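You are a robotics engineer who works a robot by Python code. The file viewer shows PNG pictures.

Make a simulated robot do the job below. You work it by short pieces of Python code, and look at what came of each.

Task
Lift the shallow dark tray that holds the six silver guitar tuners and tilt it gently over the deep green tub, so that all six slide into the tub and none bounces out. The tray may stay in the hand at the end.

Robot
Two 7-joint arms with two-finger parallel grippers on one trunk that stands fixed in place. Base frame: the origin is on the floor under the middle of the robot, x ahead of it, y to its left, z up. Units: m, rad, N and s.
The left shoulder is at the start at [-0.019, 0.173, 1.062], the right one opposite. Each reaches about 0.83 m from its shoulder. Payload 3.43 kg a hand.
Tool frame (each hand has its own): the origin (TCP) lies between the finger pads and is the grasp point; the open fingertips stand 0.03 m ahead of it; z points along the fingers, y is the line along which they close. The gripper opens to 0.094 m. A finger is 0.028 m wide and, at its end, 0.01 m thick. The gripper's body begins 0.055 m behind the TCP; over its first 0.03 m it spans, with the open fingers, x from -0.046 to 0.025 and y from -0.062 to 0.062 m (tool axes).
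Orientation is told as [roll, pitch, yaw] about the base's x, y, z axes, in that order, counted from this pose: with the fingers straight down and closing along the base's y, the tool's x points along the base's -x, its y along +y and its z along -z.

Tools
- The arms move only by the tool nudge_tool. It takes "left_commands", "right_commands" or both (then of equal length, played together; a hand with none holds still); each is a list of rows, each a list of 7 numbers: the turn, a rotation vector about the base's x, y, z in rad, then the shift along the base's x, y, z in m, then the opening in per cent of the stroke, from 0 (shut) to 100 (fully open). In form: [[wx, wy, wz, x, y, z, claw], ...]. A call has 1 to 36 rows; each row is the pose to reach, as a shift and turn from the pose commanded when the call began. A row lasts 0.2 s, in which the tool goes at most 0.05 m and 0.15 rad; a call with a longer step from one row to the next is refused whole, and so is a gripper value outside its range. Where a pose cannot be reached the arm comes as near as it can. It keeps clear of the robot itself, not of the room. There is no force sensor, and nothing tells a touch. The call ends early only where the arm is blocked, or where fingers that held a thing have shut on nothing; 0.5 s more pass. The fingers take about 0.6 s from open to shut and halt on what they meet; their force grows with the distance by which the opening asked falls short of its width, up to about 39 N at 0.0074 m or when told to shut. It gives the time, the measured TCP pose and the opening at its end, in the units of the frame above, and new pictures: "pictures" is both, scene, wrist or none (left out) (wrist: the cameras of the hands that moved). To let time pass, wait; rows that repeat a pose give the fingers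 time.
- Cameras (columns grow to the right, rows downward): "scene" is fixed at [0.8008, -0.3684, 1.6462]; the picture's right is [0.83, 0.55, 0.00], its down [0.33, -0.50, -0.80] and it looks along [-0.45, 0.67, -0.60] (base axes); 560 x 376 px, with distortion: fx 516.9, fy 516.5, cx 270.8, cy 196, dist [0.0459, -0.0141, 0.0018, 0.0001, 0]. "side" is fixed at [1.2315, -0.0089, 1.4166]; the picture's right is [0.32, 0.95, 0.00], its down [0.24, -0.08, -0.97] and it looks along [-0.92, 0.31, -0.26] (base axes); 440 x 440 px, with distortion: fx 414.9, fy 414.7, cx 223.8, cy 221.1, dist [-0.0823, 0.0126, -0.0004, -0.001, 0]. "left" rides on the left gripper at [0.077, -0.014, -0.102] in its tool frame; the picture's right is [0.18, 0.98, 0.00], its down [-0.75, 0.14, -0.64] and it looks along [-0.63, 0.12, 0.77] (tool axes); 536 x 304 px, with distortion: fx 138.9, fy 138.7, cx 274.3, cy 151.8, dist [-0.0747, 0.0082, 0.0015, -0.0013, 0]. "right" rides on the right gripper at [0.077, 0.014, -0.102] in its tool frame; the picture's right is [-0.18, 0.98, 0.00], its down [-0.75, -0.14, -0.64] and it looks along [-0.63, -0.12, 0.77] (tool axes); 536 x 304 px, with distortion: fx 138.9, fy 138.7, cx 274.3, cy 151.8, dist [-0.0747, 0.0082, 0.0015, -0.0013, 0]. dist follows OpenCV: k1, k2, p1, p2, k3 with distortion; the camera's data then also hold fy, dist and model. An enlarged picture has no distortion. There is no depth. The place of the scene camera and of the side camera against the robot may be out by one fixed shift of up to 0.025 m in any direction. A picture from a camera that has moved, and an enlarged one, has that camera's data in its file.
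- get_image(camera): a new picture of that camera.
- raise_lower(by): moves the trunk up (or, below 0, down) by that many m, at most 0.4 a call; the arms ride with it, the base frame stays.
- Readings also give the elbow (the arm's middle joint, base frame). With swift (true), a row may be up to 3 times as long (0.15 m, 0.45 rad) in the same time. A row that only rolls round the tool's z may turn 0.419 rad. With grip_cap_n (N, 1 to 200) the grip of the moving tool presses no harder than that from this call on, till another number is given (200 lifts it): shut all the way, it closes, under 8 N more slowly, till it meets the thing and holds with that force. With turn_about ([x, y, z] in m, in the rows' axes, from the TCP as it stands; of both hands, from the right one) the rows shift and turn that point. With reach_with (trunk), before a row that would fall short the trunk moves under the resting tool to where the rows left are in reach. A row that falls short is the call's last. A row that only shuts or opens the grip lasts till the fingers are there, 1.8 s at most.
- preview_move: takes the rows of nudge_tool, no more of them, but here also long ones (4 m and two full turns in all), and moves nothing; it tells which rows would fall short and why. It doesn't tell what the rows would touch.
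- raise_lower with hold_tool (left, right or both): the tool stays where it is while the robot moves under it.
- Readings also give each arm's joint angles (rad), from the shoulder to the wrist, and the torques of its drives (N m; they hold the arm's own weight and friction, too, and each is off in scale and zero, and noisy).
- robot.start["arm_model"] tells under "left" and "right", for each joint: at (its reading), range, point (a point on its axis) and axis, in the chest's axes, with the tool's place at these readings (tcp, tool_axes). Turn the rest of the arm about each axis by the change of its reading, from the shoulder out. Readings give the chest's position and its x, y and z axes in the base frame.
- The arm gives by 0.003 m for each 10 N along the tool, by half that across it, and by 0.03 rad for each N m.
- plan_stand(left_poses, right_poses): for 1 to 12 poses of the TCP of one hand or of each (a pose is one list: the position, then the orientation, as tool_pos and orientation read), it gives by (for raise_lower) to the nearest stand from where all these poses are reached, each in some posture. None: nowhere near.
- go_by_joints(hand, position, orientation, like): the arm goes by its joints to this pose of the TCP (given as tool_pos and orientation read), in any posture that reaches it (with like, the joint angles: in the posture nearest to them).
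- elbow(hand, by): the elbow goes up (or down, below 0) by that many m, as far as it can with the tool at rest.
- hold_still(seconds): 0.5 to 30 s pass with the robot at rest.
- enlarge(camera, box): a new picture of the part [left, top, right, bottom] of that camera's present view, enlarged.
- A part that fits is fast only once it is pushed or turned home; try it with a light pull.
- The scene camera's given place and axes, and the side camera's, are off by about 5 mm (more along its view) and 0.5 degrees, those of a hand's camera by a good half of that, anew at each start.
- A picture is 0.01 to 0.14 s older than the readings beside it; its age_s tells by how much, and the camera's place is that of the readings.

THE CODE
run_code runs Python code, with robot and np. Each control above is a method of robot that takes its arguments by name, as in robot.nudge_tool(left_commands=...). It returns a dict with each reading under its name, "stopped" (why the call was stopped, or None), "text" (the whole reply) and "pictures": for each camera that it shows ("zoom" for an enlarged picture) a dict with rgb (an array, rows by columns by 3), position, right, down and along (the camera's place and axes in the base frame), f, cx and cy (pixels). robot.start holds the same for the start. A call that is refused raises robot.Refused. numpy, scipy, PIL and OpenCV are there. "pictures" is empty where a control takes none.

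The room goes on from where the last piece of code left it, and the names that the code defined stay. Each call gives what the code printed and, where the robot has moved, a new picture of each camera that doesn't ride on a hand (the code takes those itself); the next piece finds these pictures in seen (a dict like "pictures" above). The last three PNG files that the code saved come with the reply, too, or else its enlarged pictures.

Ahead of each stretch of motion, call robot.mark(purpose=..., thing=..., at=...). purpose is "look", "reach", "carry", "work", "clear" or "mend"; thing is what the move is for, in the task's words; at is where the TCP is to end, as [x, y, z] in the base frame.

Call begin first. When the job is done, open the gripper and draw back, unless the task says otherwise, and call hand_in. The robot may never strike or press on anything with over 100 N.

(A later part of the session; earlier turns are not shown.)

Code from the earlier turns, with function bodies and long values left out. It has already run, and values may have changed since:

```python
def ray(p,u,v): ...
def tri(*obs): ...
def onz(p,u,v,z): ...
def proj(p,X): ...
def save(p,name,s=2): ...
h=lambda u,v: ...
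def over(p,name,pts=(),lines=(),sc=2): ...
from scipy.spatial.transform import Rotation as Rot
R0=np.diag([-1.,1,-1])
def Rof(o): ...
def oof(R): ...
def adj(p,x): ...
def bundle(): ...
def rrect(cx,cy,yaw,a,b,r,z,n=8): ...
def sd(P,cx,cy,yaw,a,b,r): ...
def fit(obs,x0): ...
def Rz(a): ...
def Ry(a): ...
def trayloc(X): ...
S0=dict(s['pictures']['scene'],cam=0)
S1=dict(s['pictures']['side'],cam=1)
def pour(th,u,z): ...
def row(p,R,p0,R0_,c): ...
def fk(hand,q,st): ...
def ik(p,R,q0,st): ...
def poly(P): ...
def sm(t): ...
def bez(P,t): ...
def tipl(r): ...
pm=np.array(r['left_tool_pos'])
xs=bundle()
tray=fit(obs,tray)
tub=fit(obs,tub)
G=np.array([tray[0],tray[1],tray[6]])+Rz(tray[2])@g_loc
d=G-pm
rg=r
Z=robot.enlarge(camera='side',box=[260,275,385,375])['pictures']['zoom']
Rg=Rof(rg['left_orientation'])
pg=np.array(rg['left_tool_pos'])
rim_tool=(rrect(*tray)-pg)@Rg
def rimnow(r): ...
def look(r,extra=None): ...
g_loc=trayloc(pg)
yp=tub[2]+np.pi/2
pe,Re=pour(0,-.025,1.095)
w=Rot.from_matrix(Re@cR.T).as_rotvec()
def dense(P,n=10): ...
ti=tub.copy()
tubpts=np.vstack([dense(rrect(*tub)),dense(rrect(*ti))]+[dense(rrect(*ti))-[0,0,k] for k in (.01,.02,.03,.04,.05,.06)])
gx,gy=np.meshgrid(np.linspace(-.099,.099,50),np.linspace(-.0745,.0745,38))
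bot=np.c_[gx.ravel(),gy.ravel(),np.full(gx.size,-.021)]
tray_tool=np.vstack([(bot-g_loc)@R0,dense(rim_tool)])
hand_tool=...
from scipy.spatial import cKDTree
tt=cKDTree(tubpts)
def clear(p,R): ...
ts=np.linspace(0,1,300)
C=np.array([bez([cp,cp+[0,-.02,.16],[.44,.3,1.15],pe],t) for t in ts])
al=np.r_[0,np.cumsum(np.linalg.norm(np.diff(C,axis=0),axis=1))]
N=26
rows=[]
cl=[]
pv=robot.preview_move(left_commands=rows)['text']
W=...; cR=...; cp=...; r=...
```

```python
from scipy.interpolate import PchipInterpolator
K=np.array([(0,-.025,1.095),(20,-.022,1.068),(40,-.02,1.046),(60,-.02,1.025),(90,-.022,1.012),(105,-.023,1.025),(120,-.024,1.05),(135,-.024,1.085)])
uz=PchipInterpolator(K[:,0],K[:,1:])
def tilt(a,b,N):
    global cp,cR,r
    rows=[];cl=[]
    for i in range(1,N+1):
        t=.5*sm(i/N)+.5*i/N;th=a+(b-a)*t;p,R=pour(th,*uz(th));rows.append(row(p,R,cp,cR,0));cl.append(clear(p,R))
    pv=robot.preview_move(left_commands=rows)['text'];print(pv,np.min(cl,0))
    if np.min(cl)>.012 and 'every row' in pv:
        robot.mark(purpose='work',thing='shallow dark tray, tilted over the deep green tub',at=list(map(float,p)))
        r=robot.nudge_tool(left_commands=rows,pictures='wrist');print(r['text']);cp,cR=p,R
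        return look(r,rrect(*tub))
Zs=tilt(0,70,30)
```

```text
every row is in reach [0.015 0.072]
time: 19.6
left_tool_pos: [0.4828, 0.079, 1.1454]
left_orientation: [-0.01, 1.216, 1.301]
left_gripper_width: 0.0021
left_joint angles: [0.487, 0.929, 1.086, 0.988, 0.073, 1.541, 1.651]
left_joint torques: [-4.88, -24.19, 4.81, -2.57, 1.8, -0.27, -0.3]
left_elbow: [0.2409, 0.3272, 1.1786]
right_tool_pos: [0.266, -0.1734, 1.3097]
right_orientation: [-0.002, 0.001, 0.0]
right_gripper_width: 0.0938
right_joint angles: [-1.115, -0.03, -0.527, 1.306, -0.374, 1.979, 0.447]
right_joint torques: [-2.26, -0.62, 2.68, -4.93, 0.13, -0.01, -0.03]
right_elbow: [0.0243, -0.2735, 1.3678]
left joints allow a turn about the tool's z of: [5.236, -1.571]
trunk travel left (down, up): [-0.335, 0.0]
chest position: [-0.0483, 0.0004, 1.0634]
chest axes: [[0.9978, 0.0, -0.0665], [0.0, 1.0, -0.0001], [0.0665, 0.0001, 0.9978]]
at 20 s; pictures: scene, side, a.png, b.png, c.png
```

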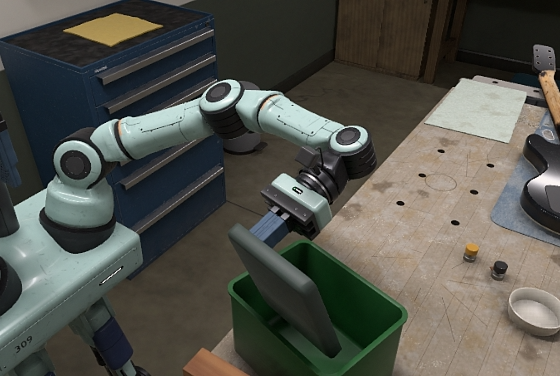

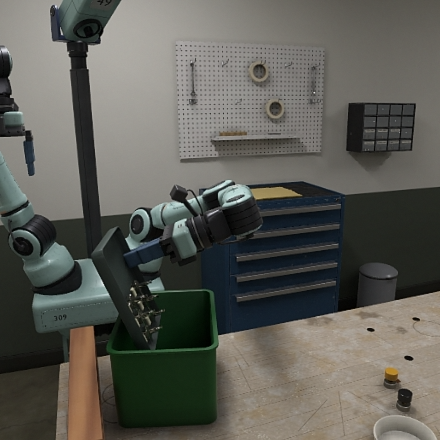

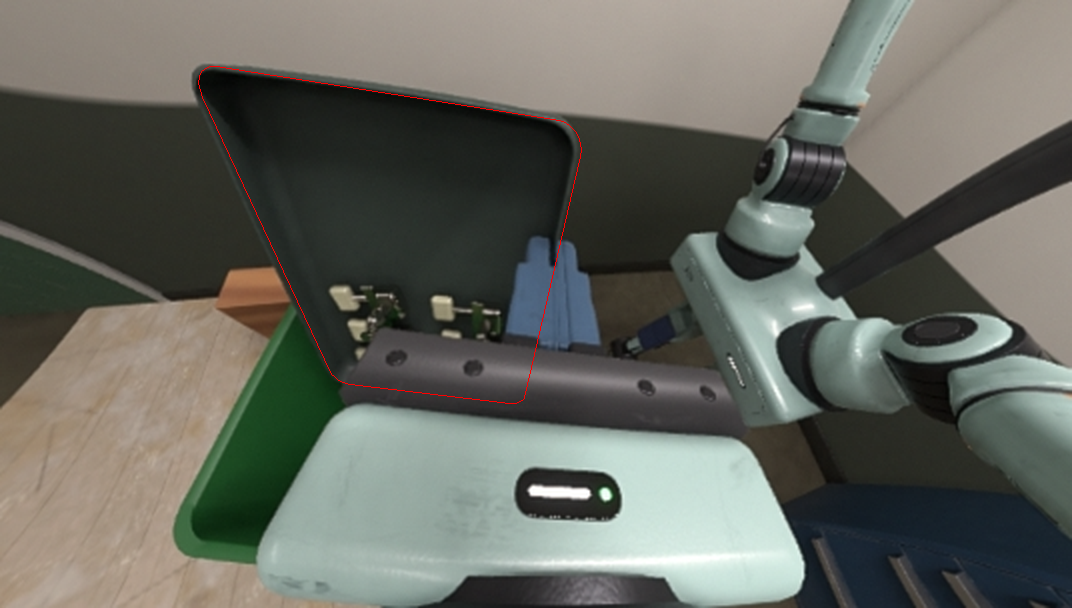

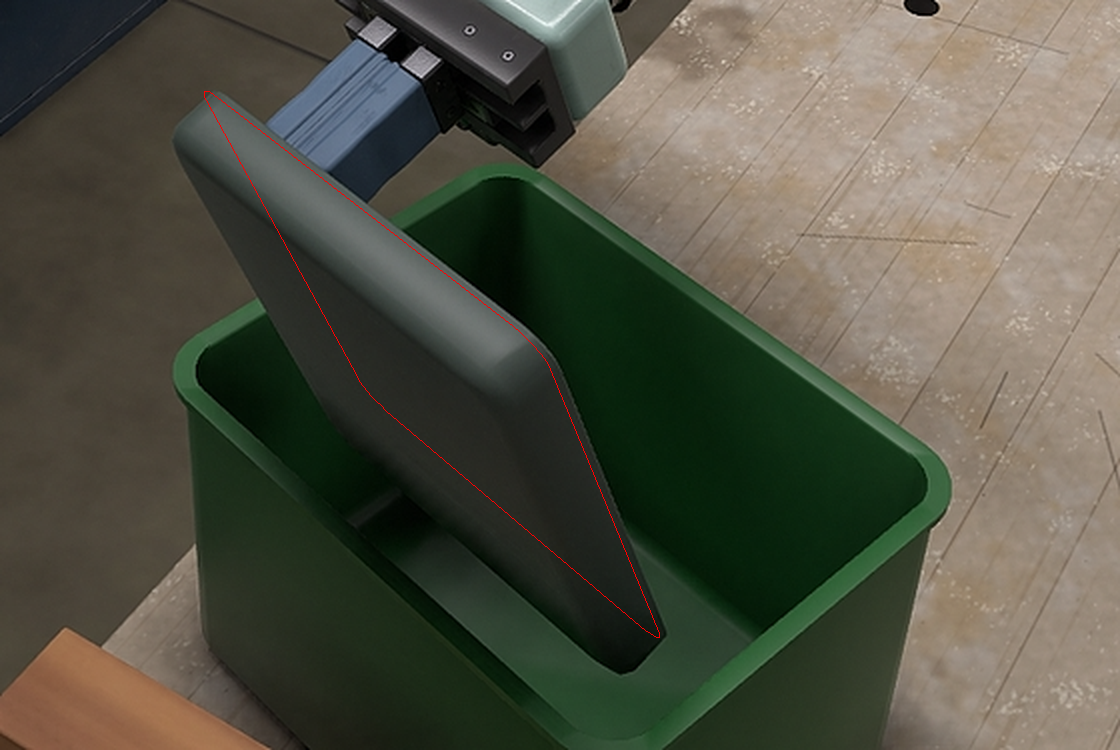

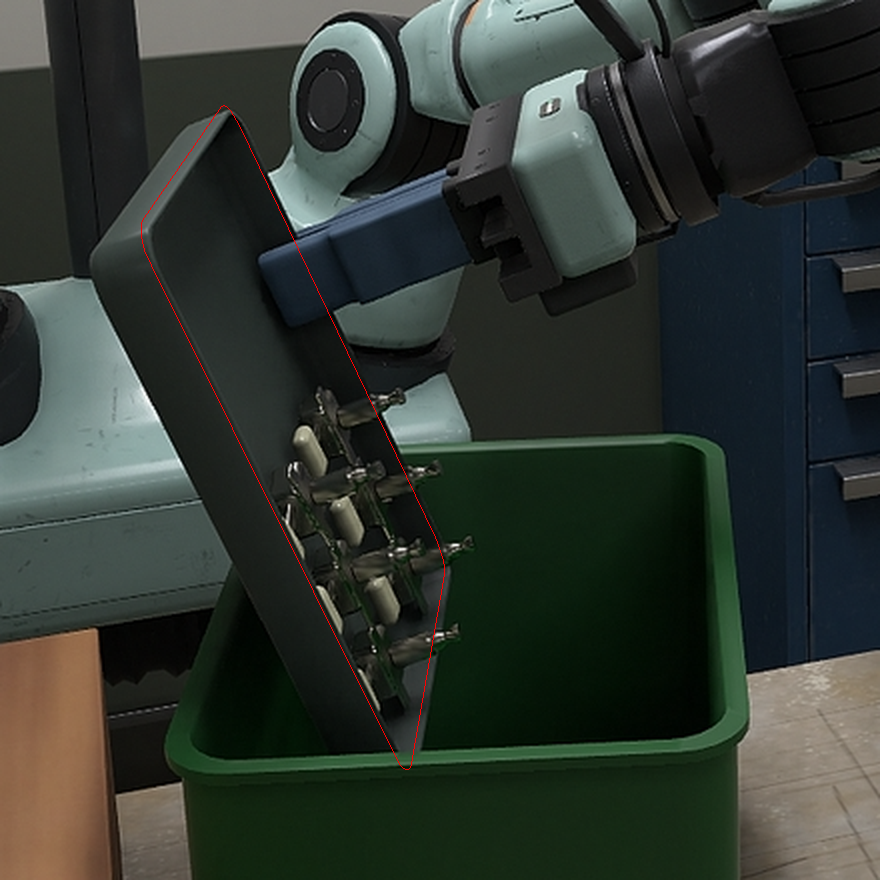

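```python
Zs=tilt(70,115,22)
```

```text
every row is in reach [0.027 0.028]
time: 24.5
left_tool_pos: [0.5069, 0.1711, 1.1487]
left_orientation: [-3.139, 1.133, -1.824]
left_gripper_width: 0.0021
left_joint angles: [0.628, 1.297, 1.319, 0.778, 0.454, 1.71, 1.632]
left_joint torques: [-4.49, -25.45, 4.21, 0.09, 1.41, -0.11, -0.18]
left_elbow: [0.2535, 0.3481, 1.0652]
right_tool_pos: [0.2662, -0.1736, 1.3097]
right_orientation: [-0.002, 0.001, 0.0]
right_gripper_width: 0.0938
right_joint angles: [-1.115, -0.028, -0.529, 1.302, -0.375, 1.979, 0.445]
right_joint torques: [-2.22, -0.52, 2.53, -4.65, 0.13, -0.06, -0.01]
right_elbow: [0.0243, -0.2735, 1.3678]
left joints allow a turn about the tool's z of: [5.061, -1.396]
trunk travel left (down, up): [-0.335, 0.0]
chest position: [-0.0486, 0.0002, 1.0631]
chest axes: [[0.9977, 0.0, -0.0675], [0.0, 1.0, 0.0001], [0.0675, -0.0001, 0.9977]]
at 24 s; pictures: scene, side, a.png, b.png, c.png
```

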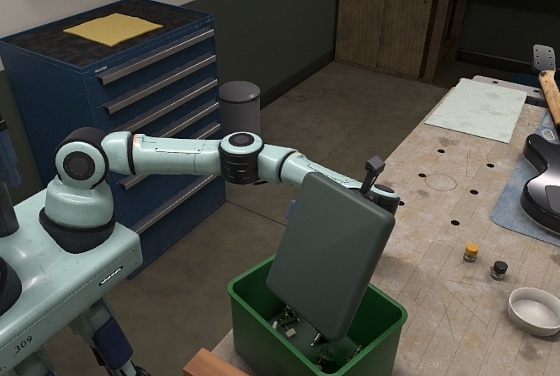

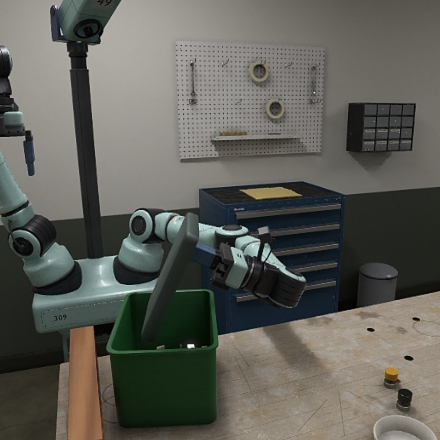

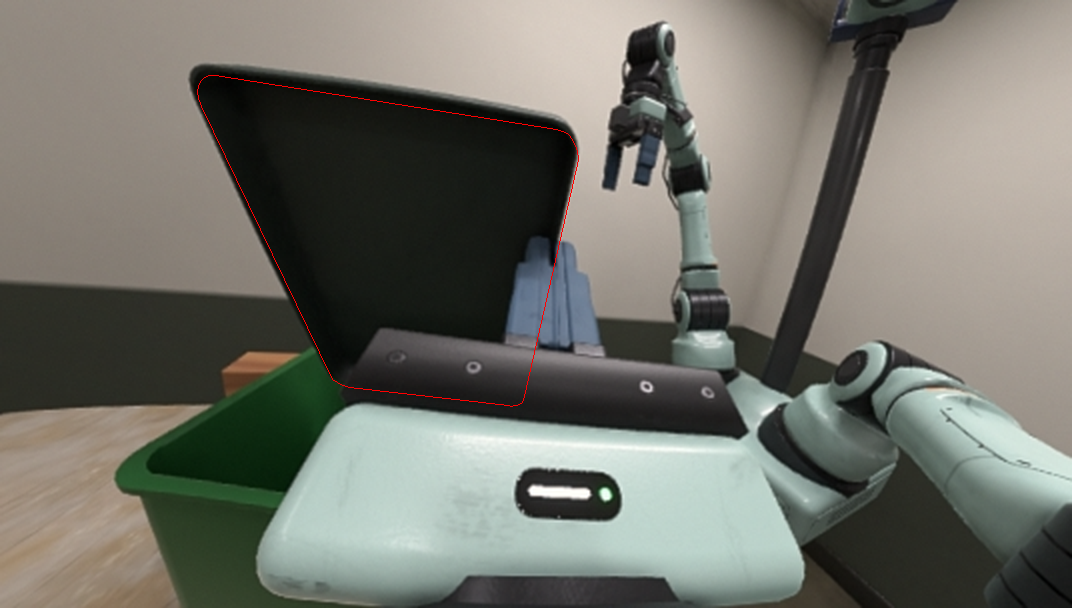

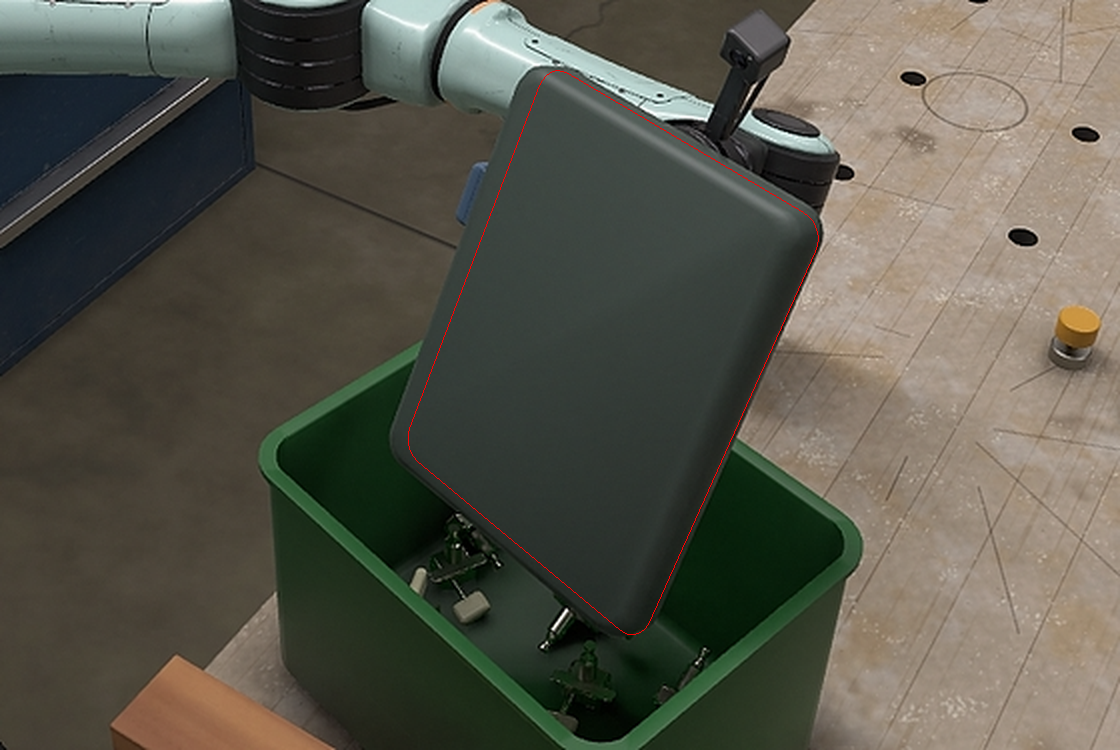

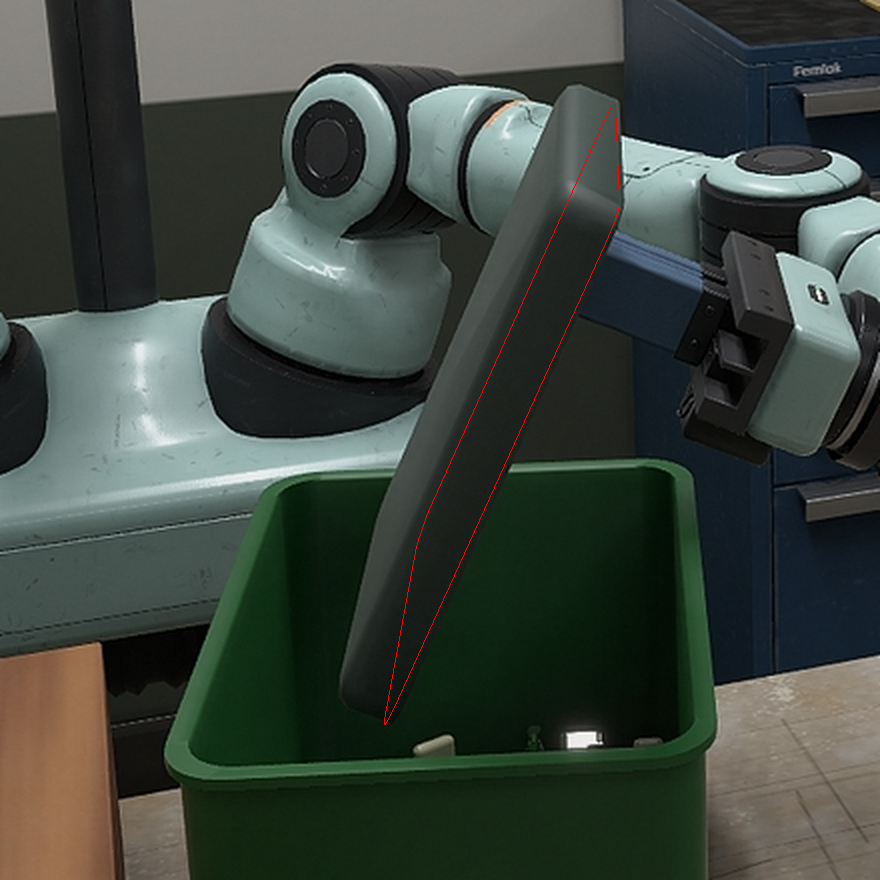

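```python
pe=np.array([.47,.29,1.19]);Re=Rz(yp)@R0
N=20;rows=[];cl=[]
for i in range(1,N+1):
    t=.8*sm(i/N)+.2*i/N
    p=bez([cp,cp+[-.015,-.04,.06],pe],t);R=Rz(yp)@Ry(np.radians(115*(1-t)))@R0
    rows.append(row(p,R,cp,cR,0));cl.append(clear(p,R))
pv=robot.preview_move(left_commands=rows)['text'];print(pv,np.array(cl).T)
if np.min(cl)>.02 and 'every row' in pv:
    robot.mark(purpose='clear',thing='shallow dark tray',at=list(map(float,pe)))
    r=robot.nudge_tool(left_commands=rows,pictures='wrist');print(r['text']);cp,cR=pe,Re
    save(r['pictures']['left'],'a.png')
    def bright(Z): return {'rgb':(255*(Z['rgb']/255.)**.6).astype(np.uint8)}
    save(bright(robot.enlarge(camera='scene',box=[255,285,385,376])['pictures']['zoom']),'b.png')
    save(bright(robot.enlarge(camera='left',box=[130,0,320,80])['pictures']['zoom']),'c.png')
```

```text
left hand would fall short: row 9, 10, 11, 12, 13, 14, 15, 16 (row 9: joint 6 at its end (1 is at the shoulder); short by 0.003 m and 0.052 rad; another posture of the arm reaches the last pose; with reach_with the robot looks for a place from which the rows are in reach) [[0.031 0.031 0.03  0.029 0.028 0.027 0.024 0.021 0.014 0.013 0.033 0.058
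  0.079 0.095 0.105 0.11  0.111 0.109 0.106 0.103]
 [0.031 0.038 0.047 0.057 0.069 0.081 0.094 0.107 0.121 0.136 0.15  0.164
  0.176 0.187 0.197 0.202 0.203 0.201 0.199 0.198]]
at 24 s; pictures: scene, side
```

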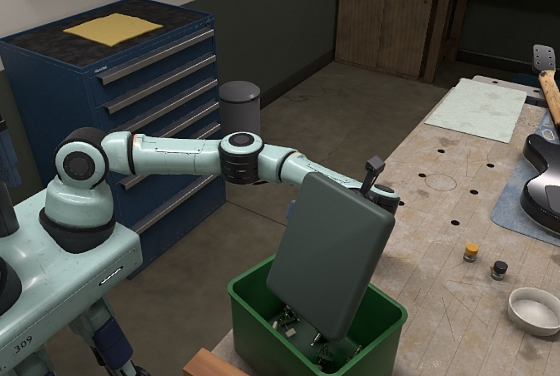

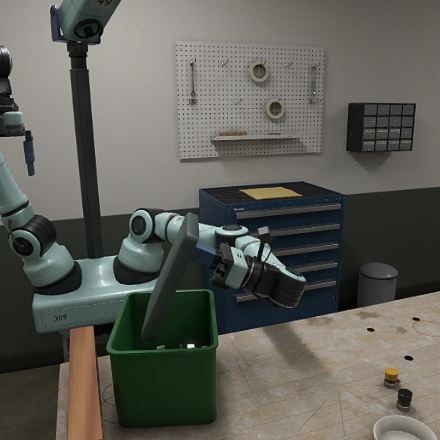

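```python
def mk(pe,c1,c2,k,N=22):
    rows=[];cl=[]
    for i in range(1,N+1):
        t=.7*sm(i/N)+.3*i/N;x=min(1,i/N/k);a=.6*sm(x)+.4*x
        p=bez([cp,c1,c2,pe],t);R=Rz(yp)@Ry(np.radians(115*(1-a)))@R0
        rows.append(row(p,R,cp,cR,0));cl.append(clear(p,R))
    A=np.vstack([np.zeros(7),rows])
    print(robot.preview_move(left_commands=rows)['text'],np.min(cl,0),np.linalg.norm(np.diff(A[:,:3],axis=0),axis=1).max(),np.linalg.norm(np.diff(A[:,3:6],axis=0),axis=1).max())
    return rows
ra=mk([.43,.26,1.17],[.49,.10,1.19],[.44,.13,1.19],.9)
rb=mk([.42,.24,1.17],[.49,.12,1.19],[.44,.15,1.19],1,20)
rc=mk([.40,.22,1.17],[.49,.13,1.19],[.44,.15,1.19],1,20)
```

```text
every row is in reach [0.007 0.032] 0.1315546652165423 0.014278753617810747
every row is in reach [0.004 0.032] 0.1301622922906074 0.012101082121462822
every row is in reach [0.001 0.033] 0.1301622922906074 0.01108263039704256
at 24 s; pictures: scene, side
```

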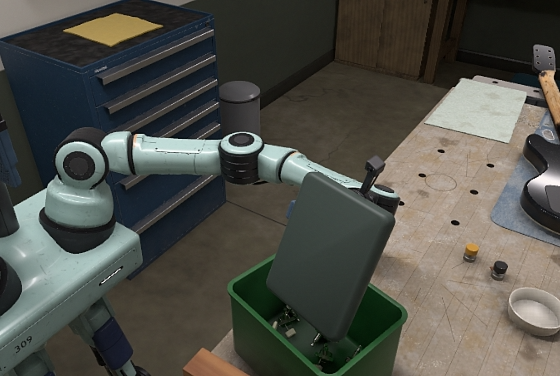

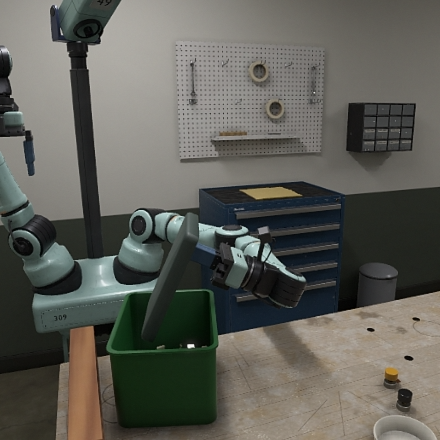

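```python
def mk2(Kk,N=20):
    f=PchipInterpolator(np.array(Kk)[:,0],np.array(Kk)[:,1:]);rows=[];cl=[]
    for i in range(1,N+1):
        th=115*(1-(.7*sm(i/N)+.3*i/N));u,z,v=f(th);p,R=pour(th,u,z);p=p+Rz(yp)@[0,v,0]
        rows.append(row(p,R,cp,cR,0));cl.append(clear(p,R))
    A=np.vstack([np.zeros(7),rows])
    print(robot.preview_move(left_commands=rows)['text'],np.min(cl,0),p,np.linalg.norm(np.diff(A[:,:3],axis=0),axis=1).max(),np.linalg.norm(np.diff(A[:,3:6],axis=0),axis=1).max())
    return rows,p,R
oa=mk2([(0,.24,1.15,.1),(25,.125,1.105,.045),(50,.04,1.065,.008),(70,.0,1.042,0),(90,-.016,1.033,0),(115,*uz(115),0)])
ob=mk2([(0,.22,1.14,.1),(25,.11,1.1,.045),(50,.03,1.06,.006),(70,-.005,1.037,0),(90,-.018,1.028,0),(115,*uz(115),0)])
```

```text
every row is in reach [0.02 0.03] [0.4271 0.2598 1.166 ] 0.13512993567409629 0.023228128013094918
every row is in reach [0.018 0.03 ] [0.422  0.2405 1.156 ] 0.13512993567409629 0.022381021909707144
at 24 s; pictures: scene, side
```

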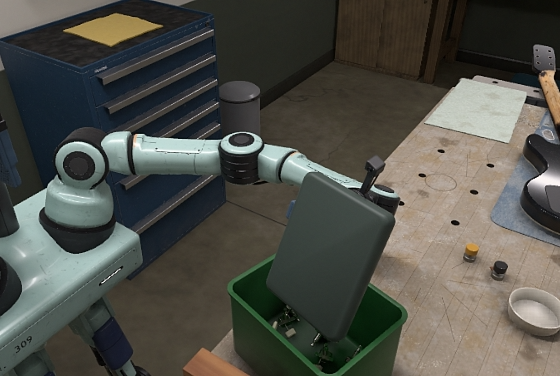

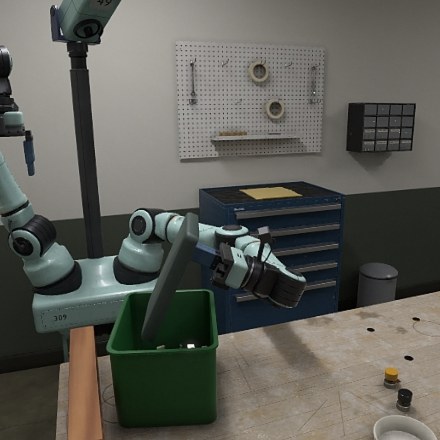

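```python
rows,pe,Re=oa
robot.mark(purpose='clear',thing='shallow dark tray',at=list(map(float,pe)))
r=robot.nudge_tool(left_commands=rows,pictures='wrist');print(r['text']);cp,cR=pe,Re
save(r['pictures']['left'],'a.png')
def bright(Z): return dict(Z,rgb=(255*(Z['rgb']/255.)**.6).astype(np.uint8))
save(bright(robot.enlarge(camera='scene',box=[255,285,385,376])['pictures']['zoom']),'b.png')
Z=robot.enlarge(camera='side',box=[60,200,300,440])['pictures']['zoom'];Z['cam']=1
over(adj(bright(Z),xs),'c.png',lines=[rrect(*tub)])
```

```text
time: 28.9
left_tool_pos: [0.4283, 0.2576, 1.1652]
left_orientation: [0.0, 0.003, 1.311]
left_gripper_width: 0.0021
left_joint angles: [0.424, 0.375, 0.754, 1.218, -0.609, 1.663, 1.545]
left_joint torques: [-3.28, -19.71, 2.44, -4.24, -0.08, -0.13, -0.05]
left_elbow: [0.1377, 0.3077, 1.311]
right_tool_pos: [0.2659, -0.1735, 1.3097]
right_orientation: [-0.002, 0.001, 0.0]
right_gripper_width: 0.0938
right_joint angles: [-1.115, -0.028, -0.529, 1.302, -0.374, 1.979, 0.445]
right_joint torques: [-1.98, -0.79, 2.72, -4.76, 0.12, 0.0, -0.04]
right_elbow: [0.0243, -0.2735, 1.3678]
left joints allow a turn about the tool's z of: [4.712, -1.571]
trunk travel left (down, up): [-0.335, 0.0]
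chest position: [-0.049, 0.0003, 1.063]
chest axes: [[0.9977, 0.0, -0.0674], [0.0, 1.0, 0.0], [0.0674, 0.0, 0.9977]]
at 29 s; pictures: scene, side, a.png, b.png, c.png
```

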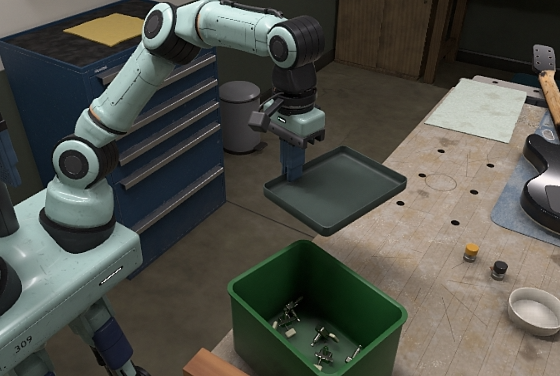

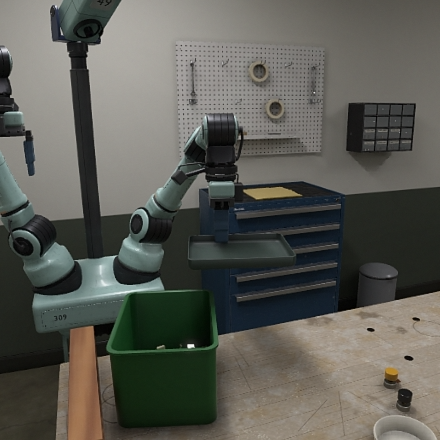

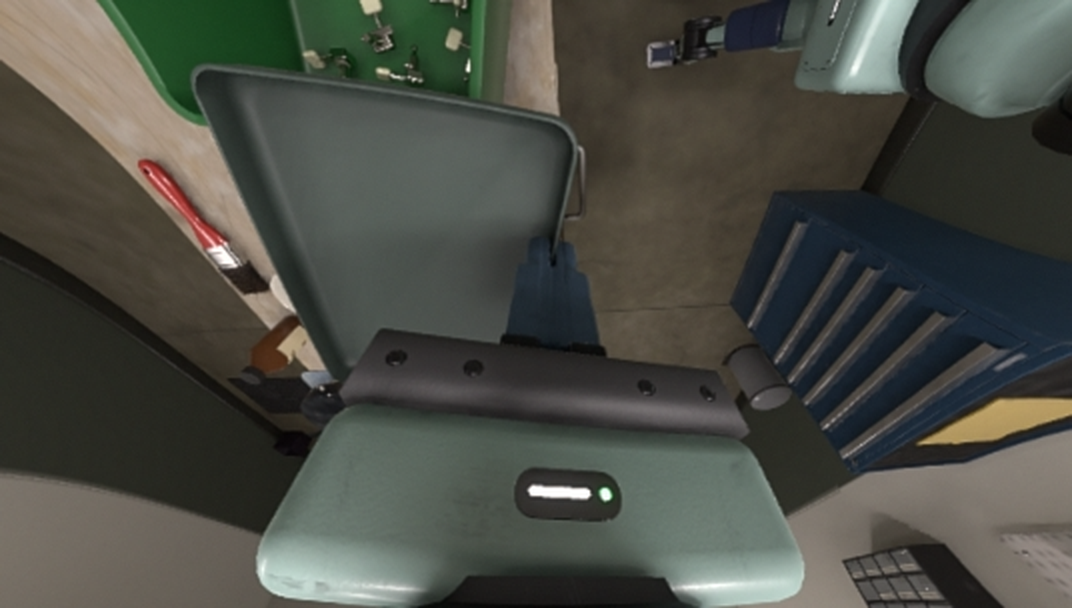

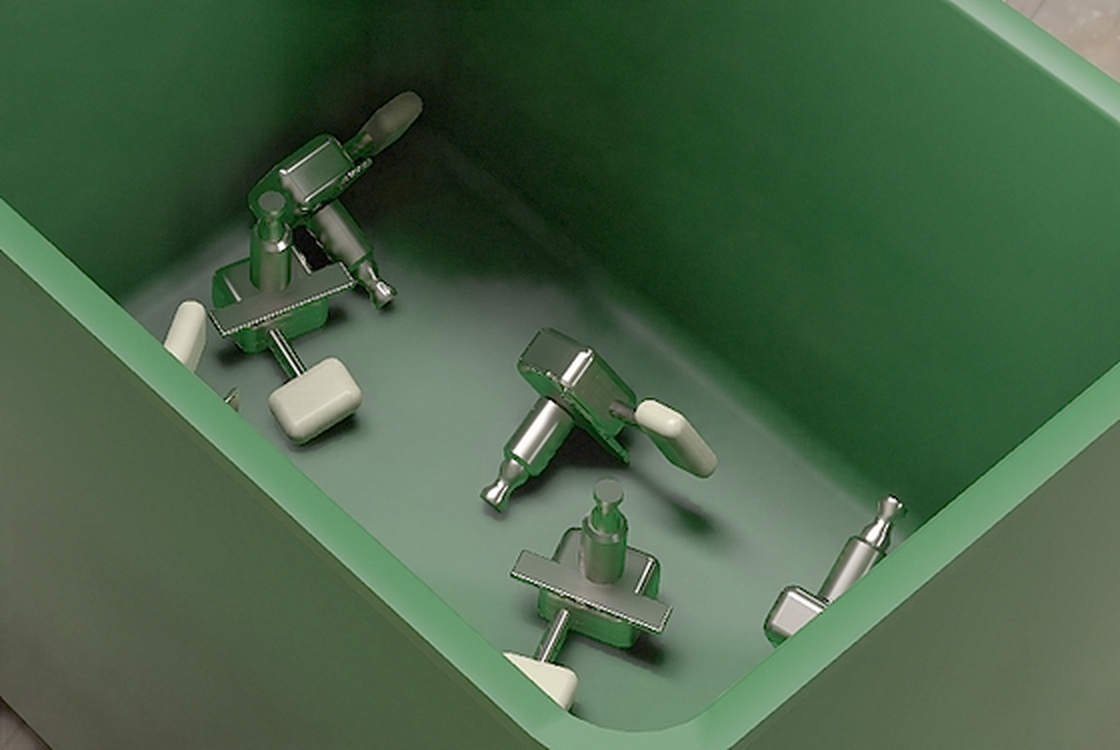

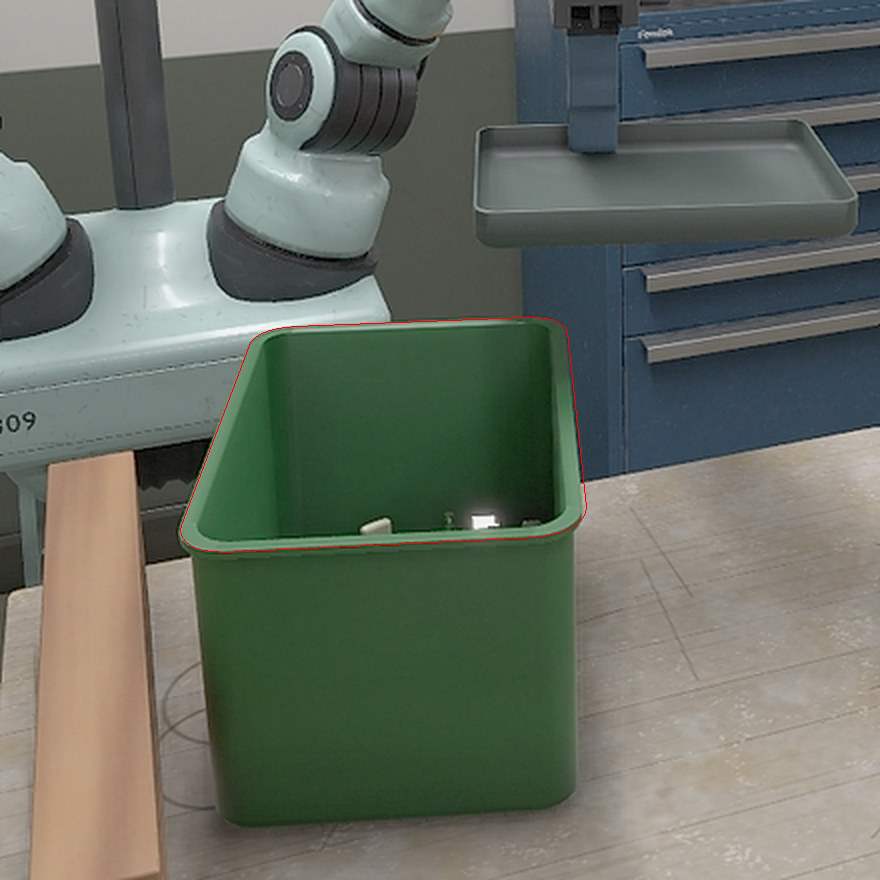

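Request:
hand_in()

```text
Handed in.
```

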